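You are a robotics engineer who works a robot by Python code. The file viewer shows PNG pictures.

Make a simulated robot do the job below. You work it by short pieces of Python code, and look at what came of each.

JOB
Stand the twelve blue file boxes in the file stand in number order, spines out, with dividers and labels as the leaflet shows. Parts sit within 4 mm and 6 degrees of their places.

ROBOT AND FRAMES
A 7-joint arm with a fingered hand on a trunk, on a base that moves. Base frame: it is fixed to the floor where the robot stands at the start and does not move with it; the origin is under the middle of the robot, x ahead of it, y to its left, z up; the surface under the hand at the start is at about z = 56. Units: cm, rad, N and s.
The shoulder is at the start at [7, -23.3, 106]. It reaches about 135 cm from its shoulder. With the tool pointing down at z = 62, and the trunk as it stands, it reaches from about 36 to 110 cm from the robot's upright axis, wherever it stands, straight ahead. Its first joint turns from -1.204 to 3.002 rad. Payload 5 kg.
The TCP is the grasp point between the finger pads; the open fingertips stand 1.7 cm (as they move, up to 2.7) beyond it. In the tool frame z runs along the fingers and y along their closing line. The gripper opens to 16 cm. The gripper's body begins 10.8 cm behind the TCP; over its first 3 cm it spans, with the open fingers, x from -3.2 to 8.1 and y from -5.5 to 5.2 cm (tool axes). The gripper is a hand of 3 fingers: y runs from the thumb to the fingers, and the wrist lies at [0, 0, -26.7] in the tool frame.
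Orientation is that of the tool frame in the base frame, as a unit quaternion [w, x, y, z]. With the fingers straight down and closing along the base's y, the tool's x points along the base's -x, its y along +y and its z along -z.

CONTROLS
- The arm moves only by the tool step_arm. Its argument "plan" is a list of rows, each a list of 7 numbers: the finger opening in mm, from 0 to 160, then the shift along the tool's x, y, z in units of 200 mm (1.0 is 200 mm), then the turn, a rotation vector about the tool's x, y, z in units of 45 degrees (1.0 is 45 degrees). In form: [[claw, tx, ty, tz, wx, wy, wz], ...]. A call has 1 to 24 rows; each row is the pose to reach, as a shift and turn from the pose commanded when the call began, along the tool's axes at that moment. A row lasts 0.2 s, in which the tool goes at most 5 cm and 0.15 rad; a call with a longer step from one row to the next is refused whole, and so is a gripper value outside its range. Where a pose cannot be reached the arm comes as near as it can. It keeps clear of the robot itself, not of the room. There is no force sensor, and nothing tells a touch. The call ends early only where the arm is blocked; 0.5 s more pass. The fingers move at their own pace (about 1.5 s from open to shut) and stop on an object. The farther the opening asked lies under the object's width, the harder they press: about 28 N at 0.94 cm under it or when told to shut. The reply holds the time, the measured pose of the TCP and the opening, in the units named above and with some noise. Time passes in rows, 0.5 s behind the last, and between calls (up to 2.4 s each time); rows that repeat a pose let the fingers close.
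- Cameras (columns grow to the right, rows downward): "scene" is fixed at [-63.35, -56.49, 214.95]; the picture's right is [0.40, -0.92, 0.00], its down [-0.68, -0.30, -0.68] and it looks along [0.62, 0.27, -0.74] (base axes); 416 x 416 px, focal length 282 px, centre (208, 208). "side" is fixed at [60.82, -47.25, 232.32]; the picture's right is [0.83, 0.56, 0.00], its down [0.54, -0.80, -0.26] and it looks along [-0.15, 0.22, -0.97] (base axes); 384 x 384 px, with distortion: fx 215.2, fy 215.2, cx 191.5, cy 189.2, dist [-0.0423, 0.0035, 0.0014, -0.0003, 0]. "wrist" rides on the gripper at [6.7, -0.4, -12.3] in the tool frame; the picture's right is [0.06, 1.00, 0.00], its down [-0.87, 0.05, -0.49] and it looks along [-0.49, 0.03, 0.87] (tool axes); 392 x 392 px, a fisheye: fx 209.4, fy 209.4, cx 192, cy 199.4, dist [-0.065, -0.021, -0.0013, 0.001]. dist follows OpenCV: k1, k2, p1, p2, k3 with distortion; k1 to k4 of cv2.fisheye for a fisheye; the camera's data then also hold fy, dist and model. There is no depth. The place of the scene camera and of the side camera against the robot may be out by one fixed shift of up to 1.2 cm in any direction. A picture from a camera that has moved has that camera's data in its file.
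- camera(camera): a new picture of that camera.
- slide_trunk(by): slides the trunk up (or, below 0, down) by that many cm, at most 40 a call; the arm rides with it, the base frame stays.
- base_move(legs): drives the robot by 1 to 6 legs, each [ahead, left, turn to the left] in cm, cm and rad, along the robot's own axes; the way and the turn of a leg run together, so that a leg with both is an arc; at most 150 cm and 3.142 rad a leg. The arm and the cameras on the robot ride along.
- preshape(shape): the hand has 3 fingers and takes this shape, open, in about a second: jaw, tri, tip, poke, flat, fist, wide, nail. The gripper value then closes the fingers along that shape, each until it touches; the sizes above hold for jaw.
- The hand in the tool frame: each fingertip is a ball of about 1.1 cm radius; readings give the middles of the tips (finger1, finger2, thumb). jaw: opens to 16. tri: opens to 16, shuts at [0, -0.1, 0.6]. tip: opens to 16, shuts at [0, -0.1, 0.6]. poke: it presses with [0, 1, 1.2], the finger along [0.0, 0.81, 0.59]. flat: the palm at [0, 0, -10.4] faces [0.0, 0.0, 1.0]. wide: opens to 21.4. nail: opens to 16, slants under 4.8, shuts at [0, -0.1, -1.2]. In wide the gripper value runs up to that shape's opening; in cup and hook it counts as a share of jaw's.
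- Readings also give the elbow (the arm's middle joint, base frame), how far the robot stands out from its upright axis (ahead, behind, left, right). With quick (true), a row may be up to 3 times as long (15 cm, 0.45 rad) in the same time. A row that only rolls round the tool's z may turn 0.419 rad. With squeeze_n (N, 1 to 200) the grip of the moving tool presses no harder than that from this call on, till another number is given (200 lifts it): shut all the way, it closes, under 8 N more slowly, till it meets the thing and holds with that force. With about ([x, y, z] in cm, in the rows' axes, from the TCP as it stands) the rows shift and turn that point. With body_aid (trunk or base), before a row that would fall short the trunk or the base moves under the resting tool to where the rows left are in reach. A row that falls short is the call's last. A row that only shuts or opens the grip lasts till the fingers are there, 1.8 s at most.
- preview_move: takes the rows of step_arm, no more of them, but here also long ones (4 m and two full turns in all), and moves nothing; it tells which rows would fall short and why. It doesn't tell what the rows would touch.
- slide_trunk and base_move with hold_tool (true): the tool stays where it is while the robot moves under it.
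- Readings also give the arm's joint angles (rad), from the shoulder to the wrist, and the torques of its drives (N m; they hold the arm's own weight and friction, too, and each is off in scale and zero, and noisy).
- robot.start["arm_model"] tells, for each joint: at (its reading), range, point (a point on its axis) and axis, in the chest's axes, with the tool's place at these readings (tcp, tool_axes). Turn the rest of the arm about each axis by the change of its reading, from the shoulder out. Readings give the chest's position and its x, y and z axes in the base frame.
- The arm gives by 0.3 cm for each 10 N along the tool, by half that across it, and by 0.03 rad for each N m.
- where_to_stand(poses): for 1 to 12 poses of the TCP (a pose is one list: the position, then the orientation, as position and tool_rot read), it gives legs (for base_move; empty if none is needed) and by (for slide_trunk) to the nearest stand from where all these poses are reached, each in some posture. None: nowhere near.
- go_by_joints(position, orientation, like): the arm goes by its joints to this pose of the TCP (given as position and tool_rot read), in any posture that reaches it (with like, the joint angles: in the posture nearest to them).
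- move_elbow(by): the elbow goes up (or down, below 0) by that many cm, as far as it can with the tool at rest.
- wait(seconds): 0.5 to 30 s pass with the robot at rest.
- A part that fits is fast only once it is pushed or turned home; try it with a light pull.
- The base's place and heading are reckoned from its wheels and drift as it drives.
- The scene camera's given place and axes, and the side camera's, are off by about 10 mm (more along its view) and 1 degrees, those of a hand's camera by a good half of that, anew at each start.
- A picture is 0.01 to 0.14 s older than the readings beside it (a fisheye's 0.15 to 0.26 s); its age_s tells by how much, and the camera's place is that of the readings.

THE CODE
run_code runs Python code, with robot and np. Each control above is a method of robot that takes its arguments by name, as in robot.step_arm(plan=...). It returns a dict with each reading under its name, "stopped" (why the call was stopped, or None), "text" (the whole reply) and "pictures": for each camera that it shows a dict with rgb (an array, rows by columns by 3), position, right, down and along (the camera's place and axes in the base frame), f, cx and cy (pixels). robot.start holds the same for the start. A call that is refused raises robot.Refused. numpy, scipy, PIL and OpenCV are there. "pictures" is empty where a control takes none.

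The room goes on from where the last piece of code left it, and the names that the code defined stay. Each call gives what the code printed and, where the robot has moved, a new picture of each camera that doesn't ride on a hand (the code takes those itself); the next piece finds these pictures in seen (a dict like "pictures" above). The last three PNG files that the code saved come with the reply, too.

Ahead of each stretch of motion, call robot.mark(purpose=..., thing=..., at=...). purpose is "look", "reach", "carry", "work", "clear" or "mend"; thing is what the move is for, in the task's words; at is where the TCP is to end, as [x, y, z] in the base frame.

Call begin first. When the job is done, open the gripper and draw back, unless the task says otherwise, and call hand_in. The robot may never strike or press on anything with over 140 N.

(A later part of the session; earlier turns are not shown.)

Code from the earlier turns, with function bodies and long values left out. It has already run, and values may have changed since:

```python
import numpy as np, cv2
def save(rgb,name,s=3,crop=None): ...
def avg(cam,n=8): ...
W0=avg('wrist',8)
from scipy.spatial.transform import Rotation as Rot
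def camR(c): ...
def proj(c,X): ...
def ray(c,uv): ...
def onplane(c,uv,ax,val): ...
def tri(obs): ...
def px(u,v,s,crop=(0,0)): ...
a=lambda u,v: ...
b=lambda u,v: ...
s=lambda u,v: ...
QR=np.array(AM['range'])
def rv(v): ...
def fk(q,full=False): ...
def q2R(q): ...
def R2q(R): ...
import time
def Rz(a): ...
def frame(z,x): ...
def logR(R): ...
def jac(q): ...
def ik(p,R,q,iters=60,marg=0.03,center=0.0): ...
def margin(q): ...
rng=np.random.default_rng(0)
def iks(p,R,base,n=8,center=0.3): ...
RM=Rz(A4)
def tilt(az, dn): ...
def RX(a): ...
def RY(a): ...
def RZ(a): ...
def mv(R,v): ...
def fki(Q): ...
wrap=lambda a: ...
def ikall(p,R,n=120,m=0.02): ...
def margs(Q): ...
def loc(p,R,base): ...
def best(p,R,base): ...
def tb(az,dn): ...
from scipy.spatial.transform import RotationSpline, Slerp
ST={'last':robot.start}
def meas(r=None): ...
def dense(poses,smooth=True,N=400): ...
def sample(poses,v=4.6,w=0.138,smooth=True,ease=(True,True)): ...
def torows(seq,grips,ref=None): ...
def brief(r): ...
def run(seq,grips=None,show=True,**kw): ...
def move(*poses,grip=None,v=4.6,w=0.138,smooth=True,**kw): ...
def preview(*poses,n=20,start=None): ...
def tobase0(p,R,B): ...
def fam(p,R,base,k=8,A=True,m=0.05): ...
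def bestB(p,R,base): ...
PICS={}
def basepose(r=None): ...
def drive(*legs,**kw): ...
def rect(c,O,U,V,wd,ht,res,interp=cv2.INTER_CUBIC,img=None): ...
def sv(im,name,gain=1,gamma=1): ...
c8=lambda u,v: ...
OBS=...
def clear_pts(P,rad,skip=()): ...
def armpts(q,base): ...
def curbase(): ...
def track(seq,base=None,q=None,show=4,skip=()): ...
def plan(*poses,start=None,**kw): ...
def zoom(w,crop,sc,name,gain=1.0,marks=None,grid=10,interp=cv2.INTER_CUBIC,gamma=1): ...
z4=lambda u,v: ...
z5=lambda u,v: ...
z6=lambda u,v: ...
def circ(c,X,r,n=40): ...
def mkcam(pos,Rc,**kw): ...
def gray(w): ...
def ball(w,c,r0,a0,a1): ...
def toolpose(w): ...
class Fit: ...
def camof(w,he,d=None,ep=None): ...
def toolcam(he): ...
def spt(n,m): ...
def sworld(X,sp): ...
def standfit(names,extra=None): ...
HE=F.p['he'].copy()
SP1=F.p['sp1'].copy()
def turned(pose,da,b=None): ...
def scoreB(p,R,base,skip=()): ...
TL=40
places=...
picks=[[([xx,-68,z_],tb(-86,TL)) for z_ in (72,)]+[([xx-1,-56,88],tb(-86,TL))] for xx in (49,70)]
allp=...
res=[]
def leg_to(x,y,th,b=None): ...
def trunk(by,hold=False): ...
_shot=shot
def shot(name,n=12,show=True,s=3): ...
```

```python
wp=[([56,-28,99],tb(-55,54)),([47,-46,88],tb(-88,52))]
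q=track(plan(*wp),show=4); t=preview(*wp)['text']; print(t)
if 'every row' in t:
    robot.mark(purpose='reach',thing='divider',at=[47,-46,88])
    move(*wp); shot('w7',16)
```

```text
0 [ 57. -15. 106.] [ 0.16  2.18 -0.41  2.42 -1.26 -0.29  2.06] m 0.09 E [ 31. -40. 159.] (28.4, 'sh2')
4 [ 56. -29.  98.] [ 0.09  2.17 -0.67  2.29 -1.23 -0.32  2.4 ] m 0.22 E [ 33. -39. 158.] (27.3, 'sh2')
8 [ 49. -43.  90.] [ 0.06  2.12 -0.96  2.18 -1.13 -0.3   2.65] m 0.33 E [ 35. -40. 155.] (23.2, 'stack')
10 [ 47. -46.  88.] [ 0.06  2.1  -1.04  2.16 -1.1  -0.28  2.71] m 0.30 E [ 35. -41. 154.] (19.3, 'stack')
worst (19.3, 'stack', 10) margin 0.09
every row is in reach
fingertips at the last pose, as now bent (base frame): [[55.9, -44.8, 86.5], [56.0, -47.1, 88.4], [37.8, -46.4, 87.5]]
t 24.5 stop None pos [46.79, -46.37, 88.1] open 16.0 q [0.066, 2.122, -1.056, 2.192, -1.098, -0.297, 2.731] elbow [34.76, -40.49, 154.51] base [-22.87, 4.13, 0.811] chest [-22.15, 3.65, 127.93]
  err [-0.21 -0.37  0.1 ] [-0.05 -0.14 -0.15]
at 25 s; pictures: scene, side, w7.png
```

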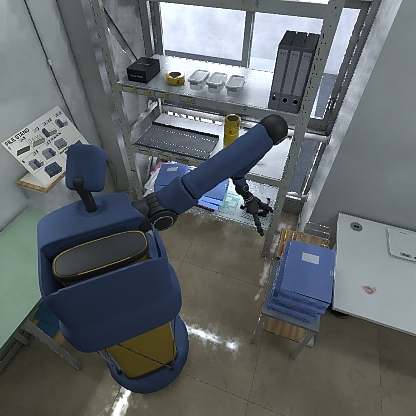

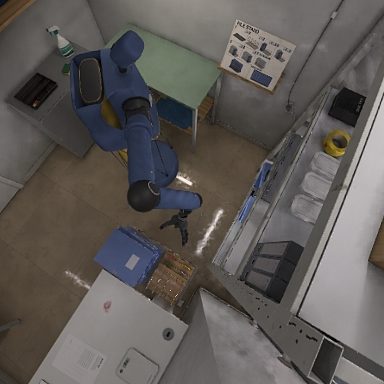

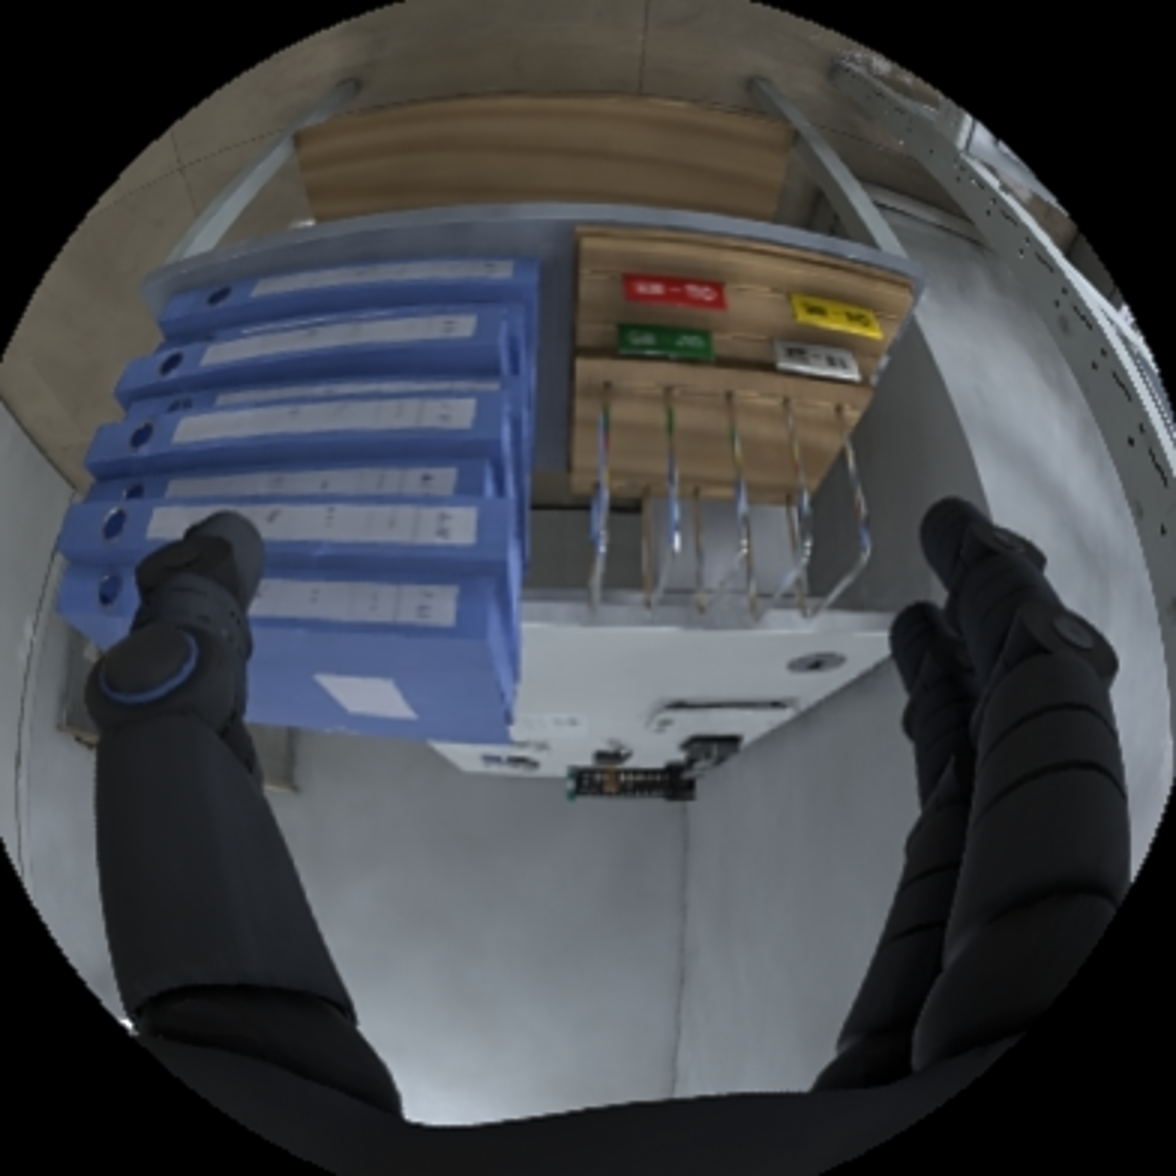

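```python
w7=PICS['w7']; c7=camof(w7,HE); c7['rgb']=w7['rgb']
im=rect(c7,[48,-62.5,88],[-1,0,0],[0,0,-1],42,34,30); sv(im,'a.png',1.6)
zoom(w7,(180,70,315,215),9,'b.png',1.7)
zoom(W0,(112,108,215,200),11,'c.png',1.7)
```

```text
at 25 s; pictures: a.png, b.png, c.png
```

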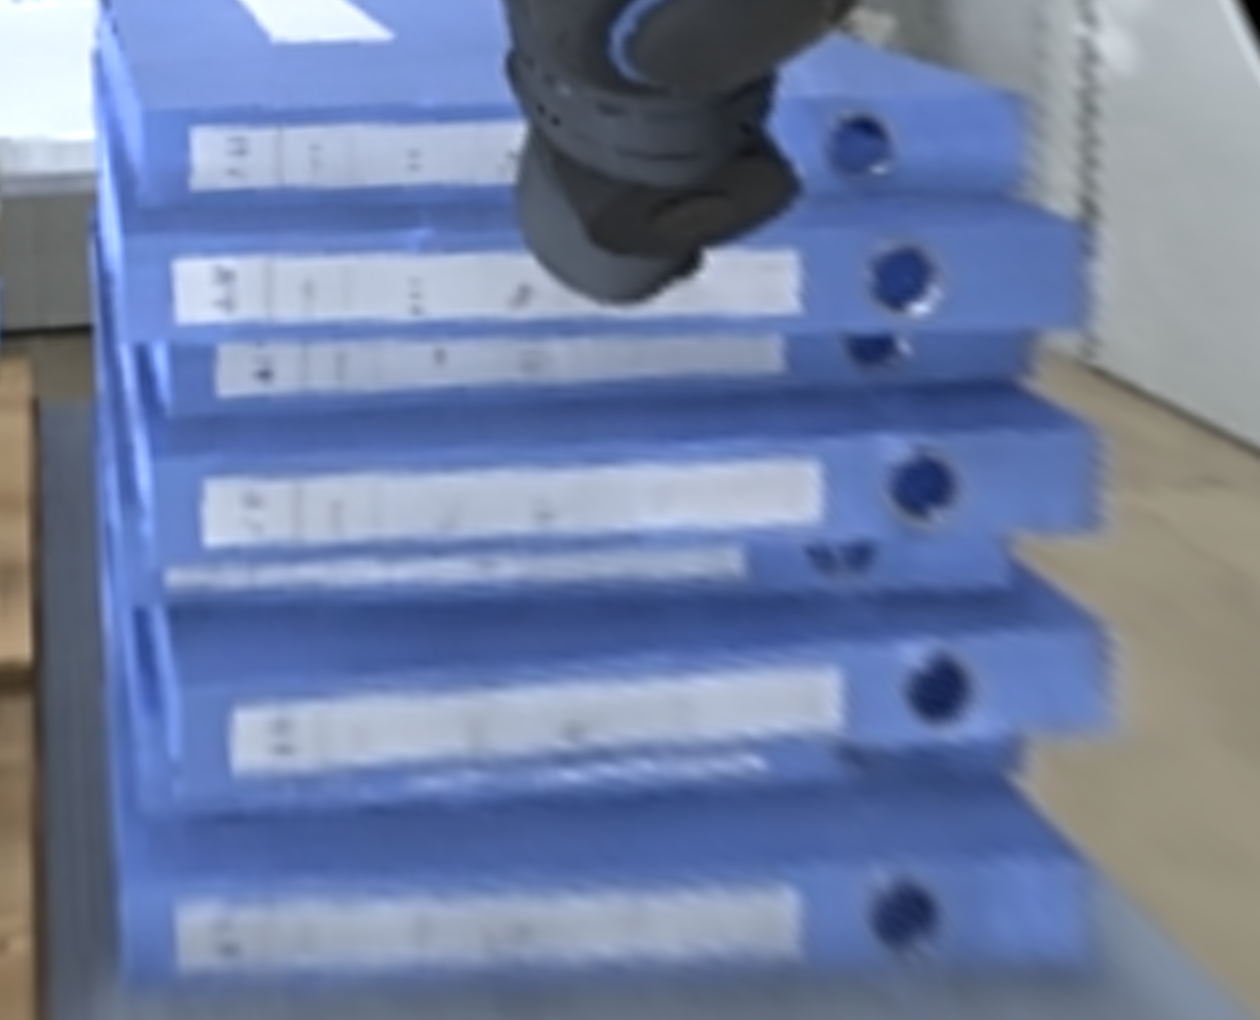

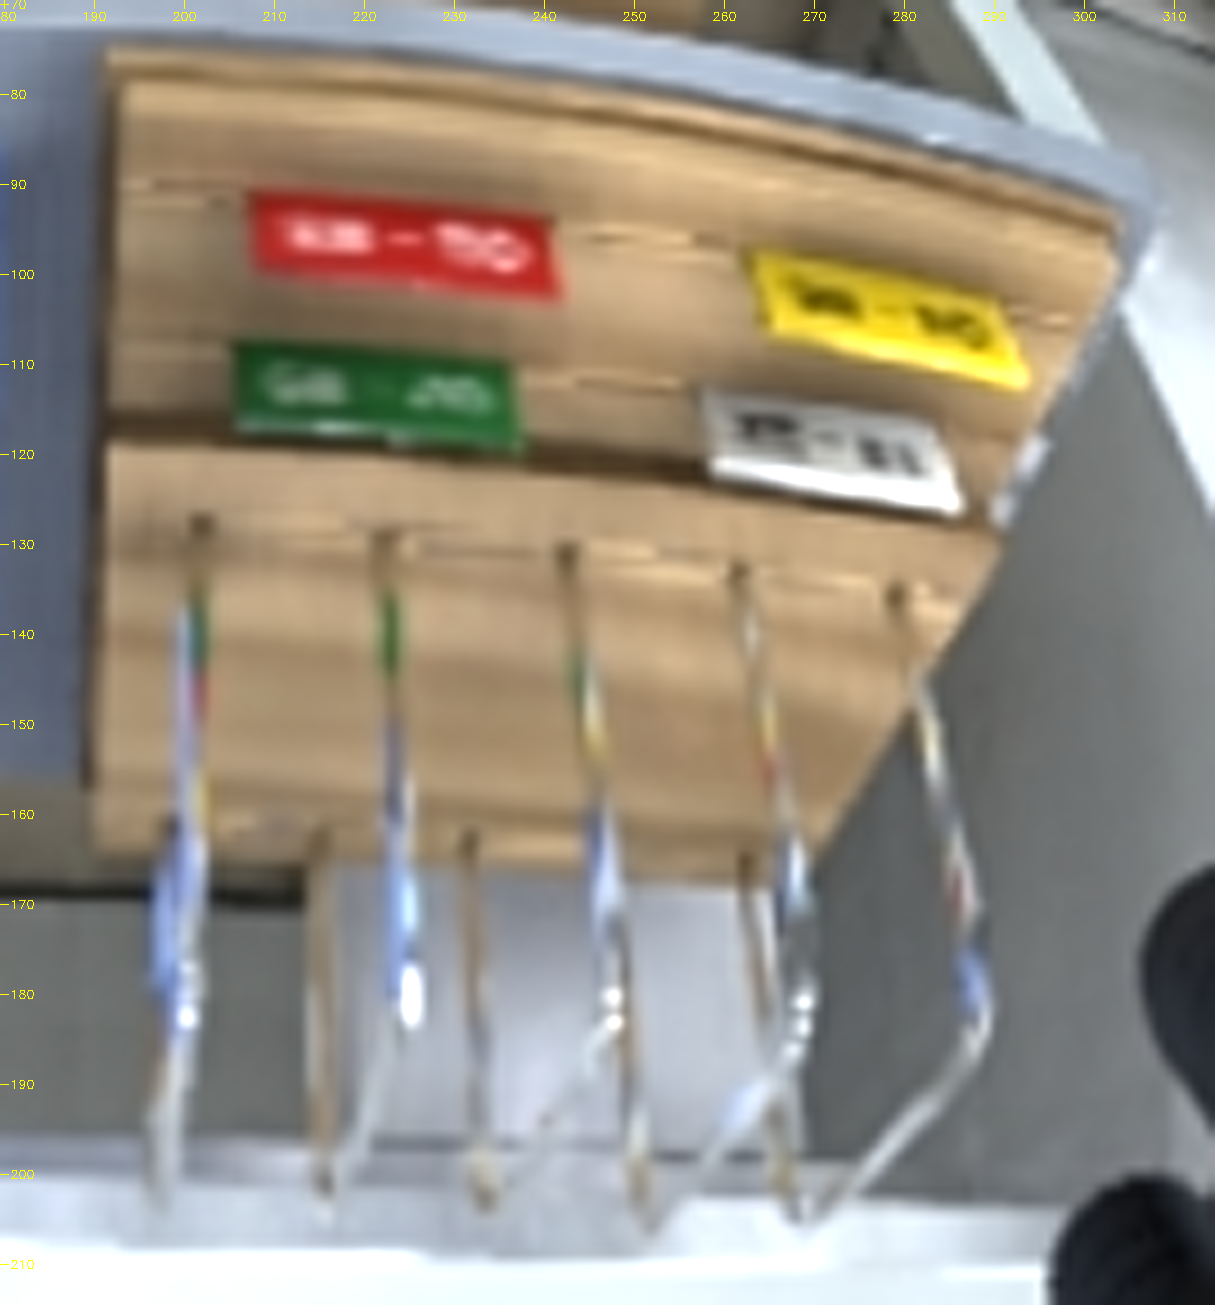

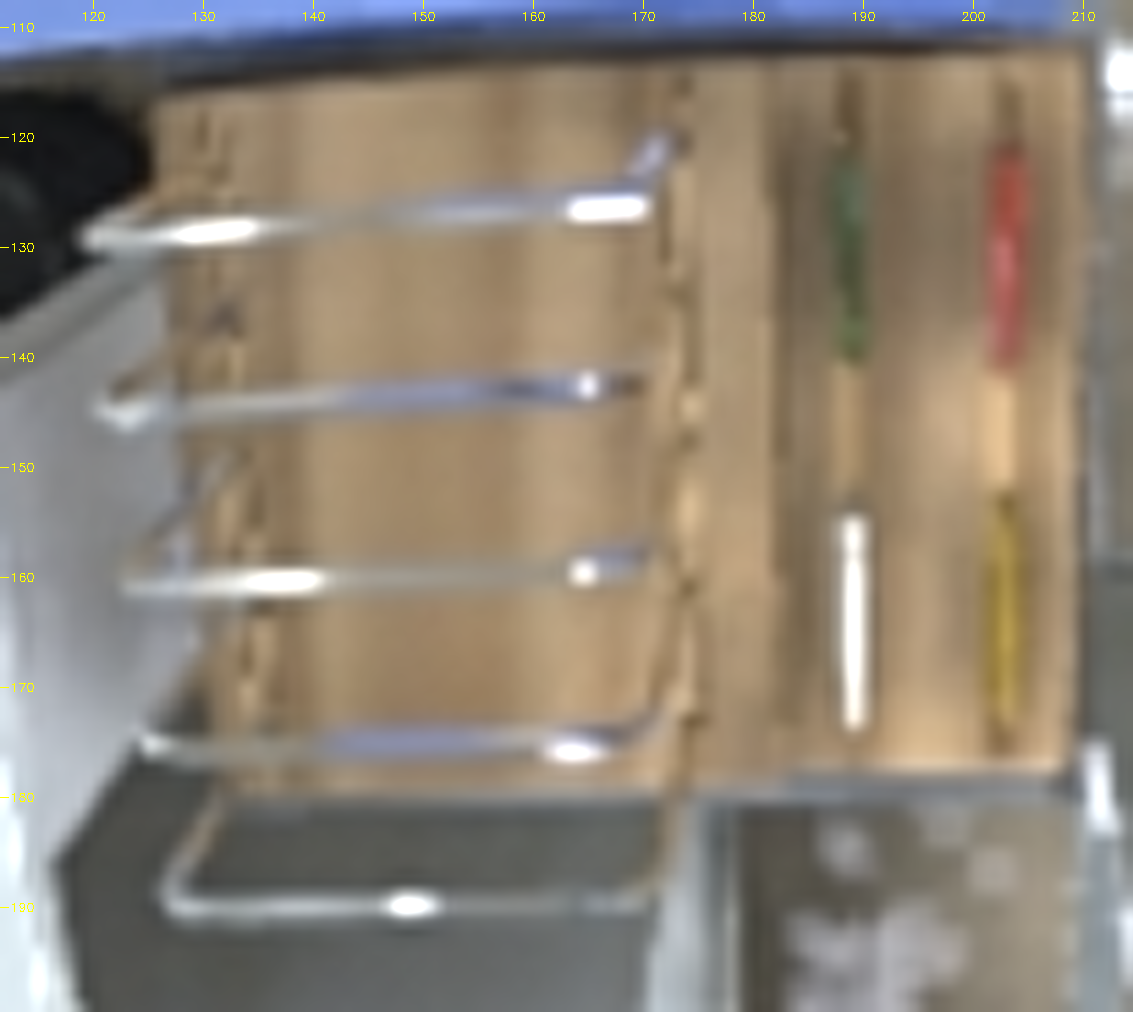

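```python
b9=lambda u,v:px(u,v,9,(180,70)); c11=lambda u,v:px(u,v,11,(112,108))
c0=camof(W0,HE)
f7=[b9(202,524),b9(385,538),b9(567,555),b9(739,574),b9(896,598)]; f0=[c11(681,143),c11(680,291),c11(688,440),c11(689,588),c11(693,720)]
for i in range(5): print(i,tri([(c7,f7[i]),(c0,f0[i])]))
print('back',onplane(c7,[b9(172,828),b9(320,838),b9(470,845),b9(746,865)],2,59))
print('corner near0',tri([(c7,b9(187,1020)),(c0,c11(648,208))]),'far0',tri([(c7,b9(157,1198)),(c0,c11(85,238))]))
print('corner near4',tri([(c7,b9(985,1030)),(c0,c11(660,900))]),'far4',tri([(c7,b9(803,1220)),(c0,c11(168,905))]))
print('red',tri([(c7,b9(250,272)),(c0,c11(1005,147))]),tri([(c7,b9(561,298)),(c0,c11(1005,372))]))
print('white',tri([(c7,b9(710,470)),(c0,c11(853,516))]),tri([(c7,b9(961,512)),(c0,c11(853,730))]))
print('box top',tri([(c7,s(484,582)),(c0,s(607,328))]),tri([(c7,s(510,741)),(c0,s(303,338))]))
```

```text
0 (array([ 50.4 , -71.31,  60.15]), [1.8511735980268627, 1.2219650970314748])
1 (array([ 55.29, -71.2 ,  60.09]), [1.8476311355381625, 1.2324802722305126])
2 (array([ 60.26, -70.8 ,  60.22]), [1.8105892569956057, 1.2244289049544532])
3 (array([ 65.41, -70.67,  60.03]), [1.90560699116468, 1.3193127132790035])
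4 (array([ 70.27, -70.42,  60.04]), [1.4316984929385634, 1.0177098667966826])
back [[ 51.   -88.2   59.  ]
 [ 56.09 -88.1   59.  ]
 [ 61.31 -87.69  59.  ]
 [ 71.56 -87.04  59.  ]]
corner near0 (array([ 50.02, -71.  ,  75.04]), [1.971395689121402, 1.3687913345962304]) far0 (array([ 50.98, -86.48,  73.22]), [1.6167668632941643, 1.4180864592035745])
corner near4 (array([ 70.03, -70.46,  73.87]), [1.6804778883668443, 1.2772310407584468]) far4 (array([ 71.33, -85.26,  73.26]), [0.8480641496119959, 0.768580660175996])
red (array([ 50.08, -61.31,  61.14]), [1.1997148358808984, 0.6717263031506501]) (array([ 57.27, -60.84,  61.1 ]), [1.9624363801677143, 1.1266540258490443])
white (array([ 62.32, -65.38,  61.44]), [1.61035757191888, 1.0229767526691906]) (array([ 69.7 , -65.06,  61.37]), [1.969583926728502, 1.3144034326433867])
box top (array([ 43.69, -63.  ,  81.3 ]), [5.515201879487254, 3.2472519766955013]) (array([ 44.27, -87.11,  85.34]), [1.3923011395665963, 1.4116879015879318])
at 25 s; pictures: none, as the robot has not moved
```

```python
def sc2(p,R,base):
    Q=ikall(*loc(np.array(p,float),R,base),n=50)
    if len(Q)==0: return 0,0
    m=margs(Q); B=Q[:,1]>np.pi/2
    return (round(float(m[B].max()),2) if B.any() else 0, round(float(m[~B].max()),2) if (~B).any() else 0)
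for TL in (20,):
  for h in (100,114,128):
    for hd in (0.2,0.5,0.8,1.1):
        base=(-23,4,hd,h)
        print('pick',TL,h,hd,[sc2([xx,yy,zz],tb(-87,TL),base) for xx in (50,70) for yy,zz in ((-71,71),(-60,80))])
  for h in (100,114,128):
    for hd in (0.5,0.8,1.1,1.4,1.7):
        base=(-23,4,hd,h)
        print('put',TL,h,hd,[sc2(sworld([a_,b_,13],SP1),tb(3,TL),base) for b_ in (0,-30,-54) for a_ in (0,-15)])
```

```text
pick 20 100 0.2 [(0.06, 0.35), (0, 0.23), (0, 0.42), (0, 0.3)]
pick 20 100 0.5 [(0.24, 0.43), (0.1, 0.24), (0.18, 0.54), (0.12, 0.42)]
pick 20 100 0.8 [(0.3, 0.44), (0.21, 0.2), (0.42, 0.54), (0.28, 0.41)]
pick 20 100 1.1 [(0.42, 0.48), (0.28, 0.22), (0.54, 0.57), (0.4, 0.42)]
pick 20 114 0.2 [(0, 0.36), (0, 0.24), (0, 0.44), (0, 0.3)]
pick 20 114 0.5 [(0.11, 0.49), (0.06, 0.37), (0, 0.63), (0.04, 0.48)]
pick 20 114 0.8 [(0.24, 0.68), (0.07, 0.48), (0.28, 0.71), (0.28, 0.57)]
pick 20 114 1.1 [(0.35, 0.6), (0.17, 0.5), (0.48, 0.66), (0.38, 0.58)]
pick 20 128 0.2 [(0, 0.39), (0, 0.24), (0, 0.5), (0, 0.34)]
pick 20 128 0.5 [(0.06, 0.48), (0, 0.36), (0, 0.66), (0, 0.49)]
pick 20 128 0.8 [(0.18, 0.65), (0.09, 0.55), (0, 0.82), (0.12, 0.72)]
pick 20 128 1.1 [(0.11, 0.66), (0.11, 0.66), (0.25, 0.65), (0.36, 0.69)]
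put 20 100 0.5 [(0, 0.45), (0, 0.33), (0, 0.53), (0, 0.23), (0.27, 0.53), (0.24, 0.26)]
put 20 100 0.8 [(0, 0.57), (0, 0.2), (0.24, 0.41), (0.06, 0.14), (0.49, 0.44), (0.33, 0.23)]
put 20 100 1.1 [(0.12, 0.42), (0, 0.12), (0.36, 0.37), (0.16, 0.21), (0.48, 0.52), (0.25, 0.25)]
put 20 100 1.4 [(0.25, 0.44), (0.09, 0.26), (0.36, 0.57), (0.18, 0.32), (0.3, 0.57), (0.14, 0.24)]
put 20 100 1.7 [(0.32, 0.62), (0.16, 0.52), (0.34, 0.62), (0.16, 0.31), (0.23, 0.54), (0.14, 0.29)]
put 20 114 0.5 [(0, 0.49), (0, 0.4), (0, 0.65), (0, 0.32), (0.24, 0.72), (0.29, 0.41)]
put 20 114 0.8 [(0, 0.63), (0, 0.27), (0.2, 0.54), (0.06, 0.26), (0.62, 0.62), (0.29, 0.29)]
put 20 114 1.1 [(0.08, 0.51), (0, 0.19), (0.42, 0.5), (0.18, 0.25), (0.54, 0.54), (0.21, 0.21)]
put 20 114 1.4 [(0.3, 0.46), (0.12, 0.26), (0.48, 0.57), (0.26, 0.27), (0.26, 0.53), (0.18, 0.19)]
put 20 114 1.7 [(0.42, 0.52), (0.22, 0.42), (0.28, 0.6), (0.21, 0.26), (0.29, 0.59), (0.24, 0.25)]
put 20 128 0.5 [(0, 0.49), (0, 0.51), (0, 0.78), (0, 0.43), (0.08, 0.77), (0.17, 0.45)]
put 20 128 0.8 [(0, 0.72), (0, 0.35), (0.11, 0.7), (0.04, 0.38), (0.39, 0.64), (0.32, 0.32)]
put 20 128 1.1 [(0, 0.62), (0, 0.28), (0.46, 0.68), (0.16, 0.37), (0.56, 0.55), (0.23, 0.23)]
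put 20 128 1.4 [(0.27, 0.59), (0.12, 0.36), (0.64, 0.64), (0.32, 0.32), (0.33, 0.54), (0.22, 0.22)]
put 20 128 1.7 [(0.48, 0.62), (0.28, 0.38), (0.35, 0.61), (0.3, 0.3), (0.41, 0.6), (0.29, 0.29)]
at 25 s; pictures: none, as the robot has not moved
```

```python
base=curbase(); print(base)
for nm,p,R in [('pick5',[70,-71,71],tb(-87,20)),('pick1',[50,-71,71],tb(-87,20)),('hover',[68,-60,80],tb(-87,20)),('mid',[66,-25,100],tb(-40,20)),('hovR',sworld([-15,-54,16],SP1),tb(3,20)),('putR',sworld([0,-54,12],SP1),tb(3,20)),('hovL',sworld([-15,-2,16],SP1),tb(3,20)),('putL',sworld([0,0,12],SP1),tb(3,20))]:
    print(nm); fam(p,R,base,k=7,m=0.15)
```

```text
(np.float64(-22.87), np.float64(4.13), np.float64(0.811), 127.93)
pick5
    [ 0.24  1.42 -1.14  0.97 -1.27 -0.78  2.14] m 0.20 E [ 41. -41. 117.]
    [ 0.8   0.51  1.93  1.16  0.43  0.23 -2.33] m 0.64 E [43. -4. 94.]
    [ 0.22  0.53  1.16  1.02  1.12 -0.36 -1.59] m 0.34 E [ 29. -20.  83.]
    [-0.62  1.05  0.47  1.11 -0.78 -1.49  1.15] m 0.51 E [ 26. -50. 105.]
    [-0.65  0.97  0.48  1.19 -0.09 -1.54  0.5 ] m 0.47 E [ 22. -51. 102.]
    [-0.57  0.94  0.38  1.15  0.58 -1.52 -0.11] m 0.49 E [ 22. -49.  99.]
    [-0.24  0.78  0.47  0.97  1.27 -1.17 -1.  ] m 0.20 E [ 24. -39.  90.]
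pick1
    [ 1.09  0.57  2.4   1.62 -0.18 -0.06 -2.71] m 0.17 E [ 49.  -0. 105.]
    [ 0.84  0.37  2.14  1.62  0.18 -0.06 -2.43] m 0.42 E [41.  4. 92.]
    [ 0.54  0.25  1.85  1.6   0.55 -0.15 -2.15] m 0.65 E [29.  1. 82.]
    [ 0.19  0.21  1.49  1.56  0.92 -0.35 -1.86] m 0.54 E [17. -9. 75.]
    [-0.21  0.31  1.06  1.51  1.29 -0.69 -1.58] m 0.17 E [  7. -27.  76.]
    [-0.94  0.75  0.78  1.56 -0.95 -1.67  1.3 ] m 0.22 E [  7. -56. 103.]
    [-1.    0.75  0.73  1.6  -0.55 -1.66  0.99] m 0.15 E [  6. -57. 104.]
hover
    [ 1.33  0.47  2.2   1.52 -0.11  0.23 -2.85] m 0.15 E [ 51.   8. 114.]
    [ 1.05  0.34  1.89  1.51  0.36  0.2  -2.53] m 0.47 E [ 45.  10. 101.]
    [ 0.71  0.3   1.54  1.46  0.83  0.03 -2.21] m 0.64 E [37.  4. 88.]
    [ 0.31  0.4   1.1   1.38  1.29 -0.35 -1.91] m 0.17 E [ 28. -11.  81.]
    [-0.7   0.92  0.65  1.51 -0.26 -1.83  0.55] m 0.18 E [ 19. -52. 102.]
    [-0.77  0.98  0.55  1.52  0.21 -1.82  0.22] m 0.18 E [ 21. -53. 105.]
    [-0.8   1.07  0.4   1.48  0.7  -1.86 -0.11] m 0.15 E [ 23. -53. 108.]
mid
    [ 0.9  -0.25  1.35  2.28  0.58 -0.64 -2.82] m 0.15 E [21. 32. 95.]
    [ 0.68 -0.18  1.12  2.27  0.83 -0.67 -2.76] m 0.22 E [19. 24. 86.]
    [ 0.49 -0.07  0.92  2.26  1.07 -0.71 -2.7 ] m 0.25 E [17. 14. 79.]
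    [-0.5   0.8   0.74  2.27 -0.78 -1.85  0.37] m 0.15 E [ 18. -47.  94.]
    [-0.65  0.9   0.72  2.28 -0.53 -1.84  0.31] m 0.17 E [ 19. -51. 100.]
    [-0.8   0.99  0.72  2.28 -0.28 -1.83  0.24] m 0.18 E [ 21. -53. 106.]
    [-1.    1.1   0.76  2.28 -0.01 -1.82  0.16] m 0.16 E [ 23. -55. 113.]
hovR
    [ 0.51  1.45 -0.47  2.2  -1.29 -1.26  1.17] m 0.17 E [ 44. -40. 122.]
    [ 0.34  0.31  0.27  2.2   1.29 -1.26 -2.53] m 0.17 E [26. -4. 79.]
    [ 0.    0.89  0.37  2.22 -0.8  -1.41  0.05] m 0.29 E [ 33. -35.  94.]
    [-0.05  0.85  0.33  2.24 -0.28 -1.42 -0.43] m 0.28 E [ 31. -35.  92.]
    [-0.05  0.84  0.23  2.24  0.23 -1.42 -0.88] m 0.28 E [ 30. -34.  91.]
    [ 0.02  0.83  0.1   2.23  0.75 -1.42 -1.35] m 0.29 E [ 32. -32.  91.]
    [ 0.16  0.74  0.01  2.2   1.29 -1.39 -1.97] m 0.17 E [ 33. -25.  88.]
putR
    [ 2.05  0.04  2.38  1.89 -0.04 -0.81  2.3 ] m 0.19 E [ 37.  27. 152.]
    [ 1.69 -0.22  1.95  1.89  0.16 -0.82  2.74] m 0.19 E [ 30.  39. 133.]
    [ 0.13  1.28 -0.12  1.88 -0.36 -1.14  0.11] m 0.63 E [ 41. -39. 112.]
    [ 0.09  0.99  0.12  1.89 -0.16 -1.18 -0.41] m 0.62 E [ 37. -35.  98.]
    [ 0.14  0.78  0.22  1.89  0.04 -1.19 -0.84] m 0.62 E [ 34. -28.  90.]
    [ 0.23  0.56  0.32  1.89  0.23 -1.17 -1.28] m 0.63 E [ 30. -18.  83.]
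    [ 0.49  0.15  0.59  1.88  0.46 -1.08 -2.07] m 0.55 E [26.  7. 81.]
hovL
    [ 0.79 -0.23 -0.06  1.46  1.27 -0.56 -2.33] m 0.17 E [18. 32. 92.]
    [ 1.1   0.51 -0.89  1.52 -0.92 -1.73  0.56] m 0.28 E [ 48.  10. 107.]
    [ 1.12  0.57 -1.02  1.56 -0.48 -1.7   0.23] m 0.30 E [ 49.   7. 109.]
    [ 1.16  0.6  -1.16  1.58 -0.04 -1.69 -0.1 ] m 0.31 E [ 50.   6. 110.]
    [ 1.21  0.6  -1.3   1.57  0.41 -1.7  -0.42] m 0.31 E [ 51.   7. 112.]
    [ 1.28  0.58 -1.46  1.53  0.85 -1.72 -0.75] m 0.28 E [ 51.   9. 114.]
    [ 1.36  0.53 -1.63  1.46  1.29 -1.78 -1.08] m 0.17 E [ 51.  12. 117.]
putL
    [ 1.79  0.31 -2.29  1.05 -1.05 -0.73  1.54] m 0.28 E [ 46.  22. 137.]
    [ 1.46  0.51 -1.52  1.1  -0.85 -1.22  0.85] m 0.62 E [ 51.  13. 123.]
    [ 1.31  0.54 -1.29  1.16 -0.48 -1.34  0.37] m 0.66 E [ 51.  11. 116.]
    [ 1.22  0.54 -1.19  1.19 -0.09 -1.38 -0.05] m 0.63 E [ 50.  10. 112.]
    [ 1.15  0.51 -1.12  1.18  0.28 -1.37 -0.44] m 0.64 E [ 48.  11. 109.]
    [ 1.08  0.43 -1.    1.14  0.65 -1.31 -0.86] m 0.70 E [ 46.  13. 105.]
    [ 0.95  0.15 -0.48  1.05  1.05 -0.93 -1.61] m 0.42 E [36. 23. 98.]
at 25 s; pictures: none, as the robot has not moved
```

```python
def jpath(qa,qb,base,n=21):
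    Q=qa+(qb-qa)*np.linspace(0,1,n)[:,None]; P,R,E,W5,W6=fki(Q); Rb=Rz(base[2]); c=np.array([base[0],base[1],base[3]])
    P=P@Rb.T+c; d=P[-1]-P[0]; t=np.clip((P-P[0])@d/(d@d+1e-9),0,1); dev=np.linalg.norm(P-P[0]-t[:,None]*d,axis=1).max(); sink=min(P[0,2],P[-1,2])-P[:,2].min()
    cl=min(clear_pts(np.vstack([armpts(q,base)[0],P[i]+9*(Rb@R[i])[:,1],P[i]-9*(Rb@R[i])[:,1]]),np.r_[armpts(q,base)[1],2,2]) for i,q in enumerate(Q))
    return dev,sink,cl,P
qc=np.array(ST['last']['joint angles']); out=[]
for p in ([66,-58,80],[62,-48,85],[60,-40,95],[60,-30,100],[55,-45,100]):
  for az in (-87,-60):
    for tl in (20,40):
        Q=ikall(*loc(np.array(p,float),tilt(az,tl),base),n=24,m=0.15); Q=Q[(Q[:,1]<1.5)&(Q[:,2]>0.3)]
        for q in Q:
            dev,sink,cl,P=jpath(qc,q,base,11); out.append((dev,sink,cl,p,az,tl,q))
out.sort(key=lambda o:max(o[0]/20,o[1]/5))
for o in out[:14]: print(round(o[0],1),round(o[1],1),o[2:])
print([ (round(o[0],1),round(o[1],1),o[2:]) for o in out if o[6][2]>1.2 and abs(o[6][6])<1.8][:5])
```

```text
39.9 9.7 ((2.7, 'sh1'), [62, -48, 85], -60, 20, array([-0.75,  0.76,  0.84,  1.96, -1.21, -1.8 , -2.03]))
40.2 10.6 ((3.2, 'sh1'), [62, -48, 85], -60, 20, array([-0.81,  0.79,  0.82,  1.97, -1.08, -1.78, -2.08]))
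40.6 11.3 ((3.6, 'sh1'), [62, -48, 85], -60, 20, array([-0.87,  0.81,  0.81,  1.98, -0.96, -1.76, -2.15]))
46.7 4.6 ((-2.0, 'sh1'), [66, -58, 80], -60, 40, array([-0.77,  0.74,  1.05,  1.73, -1.08, -1.35, -2.34]))
41.1 12.0 ((4.0, 'sh1'), [62, -48, 85], -60, 20, array([-0.92,  0.83,  0.8 ,  1.98, -0.83, -1.74, -2.21]))
49.6 4.0 ((-2.0, 'sh1'), [66, -58, 80], -60, 40, array([-0.72,  0.69,  1.06,  1.74, -0.96, -1.39, -2.53]))
41.6 12.6 ((4.3, 'sh1'), [62, -48, 85], -60, 20, array([-0.97,  0.85,  0.79,  1.99, -0.7 , -1.73, -2.28]))
51.8 4.0 ((-2.0, 'sh1'), [66, -58, 80], -60, 40, array([-0.69,  0.66,  1.07,  1.76, -0.83, -1.41, -2.69]))
53.6 4.2 ((-2.0, 'sh1'), [66, -58, 80], -60, 40, array([-0.67,  0.63,  1.07,  1.77, -0.7 , -1.43, -2.84]))
53.8 4.9 ((3.2, 'sh1'), [62, -48, 85], -60, 40, array([-0.27,  0.46,  1.19,  1.97, -1.21, -1.75, -2.76]))
54.0 8.6 ((-0.4, 'sh1'), [66, -58, 80], -60, 20, array([-0.98,  0.92,  0.47,  1.72,  1.08, -1.41,  2.56]))
54.1 5.5 ((2.6, 'sh1'), [62, -48, 85], -60, 40, array([-0.33,  0.46,  1.16,  1.98, -1.08, -1.73, -2.82]))
54.2 9.6 ((-0.4, 'sh1'), [62, -48, 85], -60, 40, array([-0.88,  0.84,  0.65,  1.97,  1.21, -1.75,  2.17]))
54.3 0.0 ((-2.0, 'sh1'), [66, -58, 80], -87, 40, array([-0.36,  0.67,  1.04,  1.58, -0.83, -1.86, -2.57]))
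[(np.float64(80.5), np.float64(9.6), ((7.5, 'sh2'), [60, -30, 100], -60, 20, array([ 0.83, -0.22,  1.24,  2.26,  0.83, -0.32,  0.38]))), (np.float64(81.9), np.float64(9.1), ((8.2, 'sh2'), [60, -30, 100], -60, 20, array([ 0.94, -0.24,  1.35,  2.26,  0.7 , -0.31,  0.36]))), (np.float64(83.2), np.float64(8.9), ((7.6, 'sh2'), [60, -30, 100], -87, 20, array([ 1.  , -0.15,  1.27,  2.  ,  0.96,  0.24,  0.57]))), (np.float64(84.3), np.float64(8.1), ((10.9, 'sh2'), [60, -30, 100], -60, 40, array([ 1.07, -0.05,  1.24,  2.24,  1.21, -0.37, -0.03]))), (np.float64(84.6), np.float64(8.4), ((8.7, 'sh2'), [60, -30, 100], -87, 20, array([ 1.09, -0.17,  1.37,  2.01,  0.83,  0.28,  0.54])))]
at 25 s; pictures: none, as the robot has not moved
```

```python
def rollpath(pa,Ra,pb,Rb_,roll,via=None,n=6):
    # Rb_ is the end frame without the roll
    sl=Slerp([0,1],Rot.from_matrix([Ra,Rb_])); out=[]
    for t in np.linspace(0,1,n+1)[1:]:
        p=pa+(np.array(pb,float)-pa)*t
        if via is not None: p=p+4*t*(1-t)*(np.array(via,float)-(pa+np.array(pb,float))/2)
        out.append((p,sl(t).as_matrix()@Rz(roll*t)))
    return out
pc,Rc=ST['cmd']
for roll in (np.pi,-np.pi):
    wp=rollpath(pc,Rc,[68,-57,82],tb(-87,20),roll)
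    print(roll,preview(*wp,n=24)['text'].split('\n')[0])
    track(plan(*wp,w=.2),show=3)
wp=[([69,-57,82],tb(-87,20))]; print(preview(*wp)['text']); track(plan(*wp),show=2)
wp=[([69,-57,82],tb(-87,20)),([70,-71,71],tb(-87,20))]; print(preview(*wp)['text']); track(plan(*wp),show=2)
```

```text
3.141592653589793 would fall short: row 3, 4, 5, 6, 7, 8, 9, 10, 11, 12, 13, 14, 15, 16, 17, 18, 19, 20, 21, 22, 23, 24 (row 3: joint 5, 7 at its end (1 is at the shoulder); short by 0.3 cm and 0.052 rad; another posture of the arm reaches the last pose; with body_aid the robot looks for a place from which the rows are in reach)
0 [ 48. -46.  88.] [ 0.06  2.09 -1.03  2.14 -1.12 -0.29  2.8 ] m 0.20 E [ 35. -41. 153.] (19.1, 'stack')
2 jump 5.32 [ 50.16 -47.66  87.1 ] [ 0.8   0.22  1.42  2.05  1.42 -0.39 -2.34]
3 [ 51. -48.  87.] [ 0.82  0.21  1.44  2.02  1.33 -0.37 -2.1 ] m 0.13 E [37. 12. 92.] (17.9, 'stack')
6 [ 55. -50.  86.] [ 0.84  0.19  1.48  1.93  1.15 -0.29 -1.39] m 0.32 E [37. 13. 92.] (17.5, 'stack')
9 [ 59. -52.  85.] [ 0.87  0.2   1.54  1.83  0.98 -0.19 -0.72] m 0.49 E [38. 13. 93.] (15.3, 'postR')
12 [ 63. -54.  83.] [ 0.91  0.22  1.62  1.72  0.79 -0.05 -0.08] m 0.62 E [39. 13. 95.] (12.7, 'postR')
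15 [ 67. -56.  82.] [0.95 0.25 1.71 1.59 0.61 0.11 0.51] m 0.66 E [41. 12. 97.] (10.8, 'postR')
17 [ 68. -57.  82.] [0.97 0.27 1.75 1.55 0.53 0.16 0.7 ] m 0.67 E [42. 12. 98.] (9.5, 'postR')
worst (9.5, 'postR', 17) margin 0.02
-3.141592653589793 would fall short: row 24 (row 24: joint 5, 7 at its end (1 is at the shoulder); short by 0.2 cm and 2.112 rad; another posture of the arm reaches the last pose; with body_aid the robot looks for a place from which the rows are in reach)
0 [ 48. -46.  88.] [ 0.04  2.09 -1.03  2.14 -1.11 -0.29  2.62] m 0.36 E [ 36. -41. 153.] (19.1, 'stack')
3 [ 51. -48.  87.] [-0.1   2.03 -0.91  2.03 -1.18 -0.31  2.06] m 0.28 E [ 39. -39. 150.] (17.9, 'stack')
6 [ 55. -50.  86.] [-0.27  1.98 -0.77  1.92 -1.26 -0.34  1.5 ] m 0.21 E [ 42. -37. 147.] (17.5, 'stack')
9 [ 59. -52.  85.] [-0.49  1.95 -0.61  1.79 -1.29 -0.35  0.91] m 0.17 E [ 45. -35. 143.] (16.6, 'stack')
12 [ 63. -54.  83.] [-0.78  1.97 -0.42  1.66 -1.28 -0.32  0.34] m 0.18 E [ 48. -30. 140.] (14.7, 'postR')
15 [ 67. -56.  82.] [-1.08  2.02 -0.27  1.51 -1.26 -0.27 -0.22] m 0.07 E [ 51. -25. 136.] (9.8, 'sh1')
17 [ 68. -57.  82.] [-1.13  1.95 -0.13  1.43 -1.36 -0.35 -0.47] m 0.02 E [ 50. -28. 133.] (7.6, 'sh1')
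worst (7.6, 'sh1', 17) margin 0.02
every row is in reach
fingertips at the last pose, as now bent (base frame): [[77.9, -56.6, 80.4], [77.9, -57.6, 83.2], [59.7, -57.9, 81.8]]
0 [ 49. -47.  87.] [ 0.01  2.07 -1.    2.1  -1.15 -0.3   2.71] m 0.29 E [ 37. -40. 152.] (18.7, 'stack')
2 [ 57. -51.  85.] [-0.19  1.91 -0.77  1.86 -1.36 -0.38  2.69] m 0.11 E [ 41. -39. 144.] (17.7, 'stack')
4 [ 65. -55.  83.] [-0.78  1.87 -0.3   1.57 -1.42 -0.42  2.65] m 0.05 E [ 47. -34. 136.] (12.2, 'sh1')
6 [ 69. -57.  82.] [-1.14  1.91 -0.06  1.4  -1.39 -0.38  2.63] m 0.01 E [ 50. -30. 132.] (6.6, 'sh1')
worst (6.6, 'sh1', 6) margin 0.01
would fall short: row 14, 15, 16, 17, 18, 19, 20 (row 14: joint 1, 5 at its end (1 is at the shoulder); short by 0.7 cm and 0.0 rad; another posture of the arm reaches the last pose; with body_aid the robot looks for a place from which the rows are in reach)
fingertips at the last pose, as now bent (base frame): [[78.9, -70.6, 69.4], [78.9, -71.6, 72.2], [60.7, -71.9, 70.8]]
0 [ 49. -46.  88.] [ 0.02  2.07 -0.98  2.11 -1.17 -0.3   2.72] m 0.28 E [ 36. -40. 152.] (19.4, 'stack')
2 [ 57. -49.  87.] [-0.28  1.94 -0.67  1.89 -1.39 -0.35  2.74] m 0.07 E [ 42. -38. 145.] (20.4, 'stack')
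4 [ 65. -52.  85.] [-0.83  1.97 -0.31  1.63 -1.38 -0.32  2.73] m 0.09 E [ 49. -29. 140.] (13.5, 'sh1')
6 [ 69. -58.  82.] [-1.15  1.88 -0.03  1.38 -1.4  -0.41  2.61] m 0.00 E [ 49. -31. 132.] (6.3, 'sh1')
7 jump 1.49 [ 69.54 -61.06  79.12] [-0.41  0.88  0.75  1.32 -1.25 -1.91  1.26]
8 [ 70. -64.  77.] [-0.49  0.96  0.66  1.24 -1.18 -1.75  1.33] m 0.26 E [ 25. -48. 100.] (8.1, 'postR')
10 [ 70. -70.  72.] [-0.59  1.07  0.46  1.1  -1.   -1.5   1.35] m 0.47 E [ 27. -49. 105.] (7.7, 'postR')
11 [ 70. -71.  71.] [-0.59  1.09  0.41  1.07 -0.96 -1.45  1.35] m 0.50 E [ 28. -49. 106.] (7.7, 'postR')
worst (6.3, 'sh1', 6) margin 0.00
at 25 s; pictures: scene, side
```

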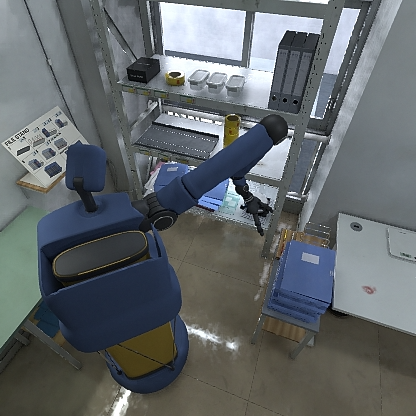

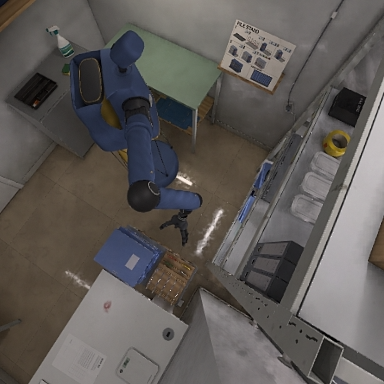

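```python
from scipy.optimize import minimize, differential_evolution
OL=np.array([v[0] for v in OBS.values()],float); OH=np.array([v[1] for v in OBS.values()],float)
def pathinfo(qa,qb,base,n=13):
    Q=qa+(qb-qa)*np.linspace(0,1,n)[:,None]; P,R,E,W5,W6=fki(Q); Rb=Rz(base[2]); c=np.array([base[0],base[1],base[3]])
    pts=np.stack([P+9*R[:,:,1],P-9*R[:,:,1],P-13*R[:,:,2],W6,W5,(W5+E)/2,E],1); rad=np.array([2,2,8,6,6,6,8])
    self_=np.hypot(pts[...,0]+3,pts[...,1]).min()
    pts=(pts@Rb.T+c)@RM; d=np.linalg.norm(np.maximum(0,np.maximum(OL-pts[:,:,None],pts[:,:,None]-OH)),axis=-1).min(-1)-rad
    P=P@Rb.T+c; dd=P[-1]-P[0]; t=np.clip((P-P[0])@dd/(dd@dd+1e-9),0,1); dev=np.linalg.norm(P-P[0]-t[:,None]*dd,axis=1).max(); sink=min(P[0,2],P[-1,2])-P[:,2].min()
    return dev,sink,d.min(),np.linalg.norm(np.diff(P,axis=0),axis=1).sum(),self_,P
Qg=ikall(*loc(np.array([66,-56,82.]),tilt(-87,20),base),n=60,m=0.25); Qg=Qg[(Qg[:,1]<1.2)&(Qg[:,2]>0.8)&(Qg[:,6]>0)]; print(len(Qg),Qg[0],Qg[-1])
def cost(x,k):
    qs=[qc]+list(x[:7*k].reshape(k,7))+[Qg[int(np.clip(x[-1],0,1)*(len(Qg)-1))]]; J=0
    for qa,qb in zip(qs[:-1],qs[1:]):
        dev,sink,cl,L,sf,P=pathinfo(qa,qb,base,9); J+=L+5*np.abs(qb-qa).max()+20*(max(0,dev-16)+max(0,sink-3)+max(0,8-cl)+max(0,36-sf))
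    return J
for k in (1,2):
    t=time.time()
    rr=differential_evolution(cost,[(lo+.1,hi-.1) for lo,hi in QR]*k+[(0,1)],args=(k,),maxiter=120,popsize=10,seed=1,polish=False,tol=1e-3,mutation=(.4,.9),recombination=.9)
    x=rr.x; qs=[qc]+list(x[:7*k].reshape(k,7))+[Qg[int(np.clip(x[-1],0,1)*(len(Qg)-1))]]; print(k,rr.fun,time.time()-t)
    for qa,qb in zip(qs[:-1],qs[1:]):
        o=pathinfo(qa,qb,base); print(qb,np.round(o[:5],1),o[5][-1])
    globals()['qs%d'%k]=qs
```

```text
31 [ 1.5   0.49  2.31  1.62 -0.32  0.18  0.17] [ 0.47  0.28  1.24  1.53  1.17 -0.18  1.06]
1 555.7837531249265 7.1008782386779785
[ 0.02  0.2  -0.27  1.15  1.36  0.6  -0.56] [ 17.7   3.7   8.  113.2  36. ] [60.59 18.07 67.75]
[ 0.51  0.27  1.28  1.54  1.12 -0.15  1.04] [21.1  0.  -2.2 90.7 36. ] [ 66. -56.  82.]
2 139.29735844823819 60.11100196838379
[-1.05  1.59 -0.13  1.8  -1.37 -1.91  2.89] [ 1.9  0.6  8.  25.8 73. ] [ 66.26 -43.67  80.39]
[-0.33  0.47  0.91  1.87  1.36 -1.89  0.54] [ 5.4  0.   8.  18.3 51.2] [ 60.19 -43.82  75.83]
[ 0.51  0.27  1.28  1.54  1.12 -0.15  1.04] [ 2.6  0.   5.7 19.9 48.8] [ 66. -56.  82.]
at 25 s; pictures: none, as the robot has not moved
```

```python
def oritravel(qa,qb,n=7):
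    R=fki(qa+(qb-qa)*np.linspace(0,1,n)[:,None])[1]
    return np.arccos(np.clip((np.einsum('nij,nij->n',R[1:],R[:-1])-1)/2,-1,1)).sum()
Qg=ikall(*loc(np.array([63,-54,84.]),tilt(-87,22),base),n=60,m=0.25); Qg=Qg[(Qg[:,1]<1.2)&(Qg[:,2]>0.8)&(Qg[:,6]>0)]
def cost2(x,k,qg):
    qs=[qc]+list(x.reshape(k,7))+[qg]; J=0
    for qa,qb in zip(qs[:-1],qs[1:]):
        dev,sink,cl,L,sf,P=pathinfo(qa,qb,base,9); J+=L+8*oritravel(qa,qb)+10*(max(0,dev-12)+max(0,sink-2)+max(0,11-cl)+max(0,42-sf))
    return J
qg=Qg[int(len(Qg)*.8)]; print(qg)
bd=[(lo+.12,hi-.12) for lo,hi in QR]
rr=minimize(cost2,np.clip(np.r_[qs2[1],qs2[2]],*np.array(bd*2).T),args=(2,qg),method='SLSQP',bounds=bd*2,options={'maxiter':150})
qsA=[qc]+list(rr.x.reshape(2,7))+[qg]; print(rr.fun)
for qa,qb in zip(qsA[:-1],qsA[1:]):
    o=pathinfo(qa,qb,base); print(qb,np.round(o[:5],1),o[5][-1],oritravel(qa,qb),(Rz(base[2])@fki(qb)[1][0])[:,2])
bestk=None
for i in range(14):
    x0=np.clip((qsA[1]*(u:=rng.uniform())+qsA[2]*(1-u))+rng.normal(0,.4,7),*np.array(bd).T)
    r1=minimize(cost2,x0,args=(1,qg),method='SLSQP',bounds=bd,options={'maxiter':60})
    if bestk is None or r1.fun<bestk.fun: bestk=r1
qsB=[qc,bestk.x,qg]; print(bestk.fun)
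for qa,qb in zip(qsB[:-1],qsB[1:]):
    o=pathinfo(qa,qb,base); print(qb,np.round(o[:5],1),o[5][-1],oritravel(qa,qb))
```

```text
[ 0.76  0.18  1.51  1.7   0.87 -0.04  0.81]
178.74606840009145
[-1.    1.53 -0.18  1.87 -1.11 -1.89  2.88] [ 4.2  1.3 11.  27.9 70.6] [ 61.3  -42.99  76.67] 1.2405135791695623 [ 0.89 -0.46 -0.06]
[-0.34  0.46  0.95  1.82  1.35 -1.81  0.2 ] [ 9.4  0.   7.7 29.5 50.6] [ 58.84 -49.    74.53] 2.1374009822250186 [ 0.32 -0.3  -0.9 ]
[ 0.76  0.18  1.51  1.7   0.87 -0.04  0.81] [ 5.5  0.   7.5 20.9 47.8] [ 63. -54.  84.] 1.6131693254331998 [ 0.05 -0.93 -0.37]
512.139729837502
[-0.66  1.74  0.21  1.25 -1.26 -1.66  2.88] [13.1  0.   2.2 68.2 73. ] [ 96.66 -44.56 118.92] 1.7083356987962448
[ 0.76  0.18  1.51  1.7   0.87 -0.04  0.81] [ 15.1   0.   -8.  107.7  60.1] [ 63. -54.  84.] 3.6898546866768767
at 25 s; pictures: none, as the robot has not moved
```

```python
pg=(np.array([58,-47,88.]),tilt(-84,24))
Qg=ikall(*loc(*pg,base),n=60,m=0.25); Qg=Qg[(Qg[:,1]<1.2)&(Qg[:,2]>0.8)&(Qg[:,6]>0)]; print(Qg[::5])
def cost2(x,k,qg):
    qs=[qc]+list(x.reshape(k,7))+[qg]; J=0
    for qa,qb in zip(qs[:-1],qs[1:]):
        dev,sink,cl,L,sf,P=pathinfo(qa,qb,base,9); J+=L+8*oritravel(qa,qb)+10*(max(0,dev-12)+max(0,sink-2)+max(0,15-cl)+max(0,42-sf))
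    return J
qg=Qg[int(len(Qg)*.85)]
rr=minimize(cost2,np.r_[qsA[1],qsA[2]],args=(2,qg),method='SLSQP',bounds=bd*2,options={'maxiter':200})
qsA=[qc]+list(rr.x.reshape(2,7))+[qg]; print(rr.fun)
for qa,qb in zip(qsA[:-1],qsA[1:]):
    o=pathinfo(qa,qb,base); print(qb,np.round(o[:5],1),o[5][-1],oritravel(qa,qb),(Rz(base[2])@fki(qb)[1][0])[:,2])
```

```text
[[ 1.72  0.36  2.31  1.96 -0.37  0.    0.16]
 [ 1.56  0.24  2.17  1.97 -0.12  0.02  0.26]
 [ 1.4   0.15  2.02  1.97  0.12  0.02  0.36]
 [ 1.22  0.08  1.85  1.96  0.37  0.    0.47]
 [ 1.02  0.04  1.67  1.95  0.62 -0.04  0.57]
 [ 0.82  0.04  1.48  1.94  0.87 -0.11  0.66]
 [ 0.62  0.08  1.29  1.92  1.12 -0.2   0.74]]
279.766848421049
[-1.03  1.85 -0.42  2.07 -0.31 -1.89  2.88] [ 3.6  2.  11.4 26.8 66.4] [ 60.08 -35.9   81.58] 1.3923586607454534 [ 0.92 -0.39 -0.05]
[-0.27  0.36  0.8   2.04  1.35 -1.89  0.03] [10.4  0.   8.5 27.  45. ] [ 58.29 -30.11  74.71] 1.7759523642972341 [ 0.42 -0.07 -0.9 ]
[ 0.74  0.05  1.41  1.93  0.97 -0.14  0.69] [ 8.6  0.   8.7 32.2 42.8] [ 58. -47.  88.] 1.8908767283190457 [ 0.1  -0.91 -0.41]
at 25 s; pictures: none, as the robot has not moved
```

```python
def gojoints(q):
    b_=curbase(); P,R=[x[0] for x in fki(q)[:2]]; Rb=Rz(b_[2]); p=Rb@P+[b_[0],b_[1],b_[3]]; R=Rb@R
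    r=robot.go_by_joints(position=[float(x) for x in p],orientation=R2q(R),like=[float(x) for x in q]); ST['last']=r; ST['cmd']=(p,R); brief(r)
    pm,Rm=meas(); print('  err',pm-p,np.degrees(logR(Rm@R.T)),'dq',np.array(r['joint angles'])-q)
    if r['stopped'] or np.abs(np.array(r['joint angles'])-q).max()>0.35: print(r['text']); raise RuntimeError('other posture')
    return r
robot.mark(purpose='reach',thing='divider',at=[58,-47,88])
for q in qsA[1:]: gojoints(q)
shot('w8',16);
```

```text
t 30.2 stop None pos [60.03, -35.79, 81.57] open 16.0 q [-1.009, 1.843, -0.443, 2.096, -0.311, -1.915, 2.875] elbow [47.78, -34.58, 132.08] base [-22.87, 4.13, 0.811] chest [-22.11, 3.74, 127.92]
  err [-0.05  0.11 -0.01] [-0.05  0.07  0.02] dq [ 0.02 -0.01 -0.02  0.02 -0.   -0.03 -0.01]
t 37.5 stop None pos [58.19, -30.05, 74.76] open 16.0 q [-0.281, 0.344, 0.801, 2.07, 1.314, -1.885, 0.058] elbow [6.47, -30.48, 77.42] base [-22.87, 4.13, 0.811] chest [-22.34, 3.85, 128.11]
  err [-0.1   0.06  0.06] [ 0.02 -0.14  0.22] dq [-0.01 -0.01  0.    0.03 -0.03  0.    0.03]
t 43.2 stop None pos [57.97, -47.0, 88.2] open 16.0 q [0.815, 0.033, 1.47, 1.972, 0.883, -0.127, 0.646] elbow [31.28, 19.15, 89.8] base [-22.87, 4.13, 0.811] chest [-22.21, 4.24, 127.91]
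  err [-0.03 -0.    0.02] [-0.19  0.07  0.23] dq [ 0.07 -0.02  0.06  0.04 -0.09  0.01 -0.05]
at 43 s; pictures: scene, side, w8.png
```

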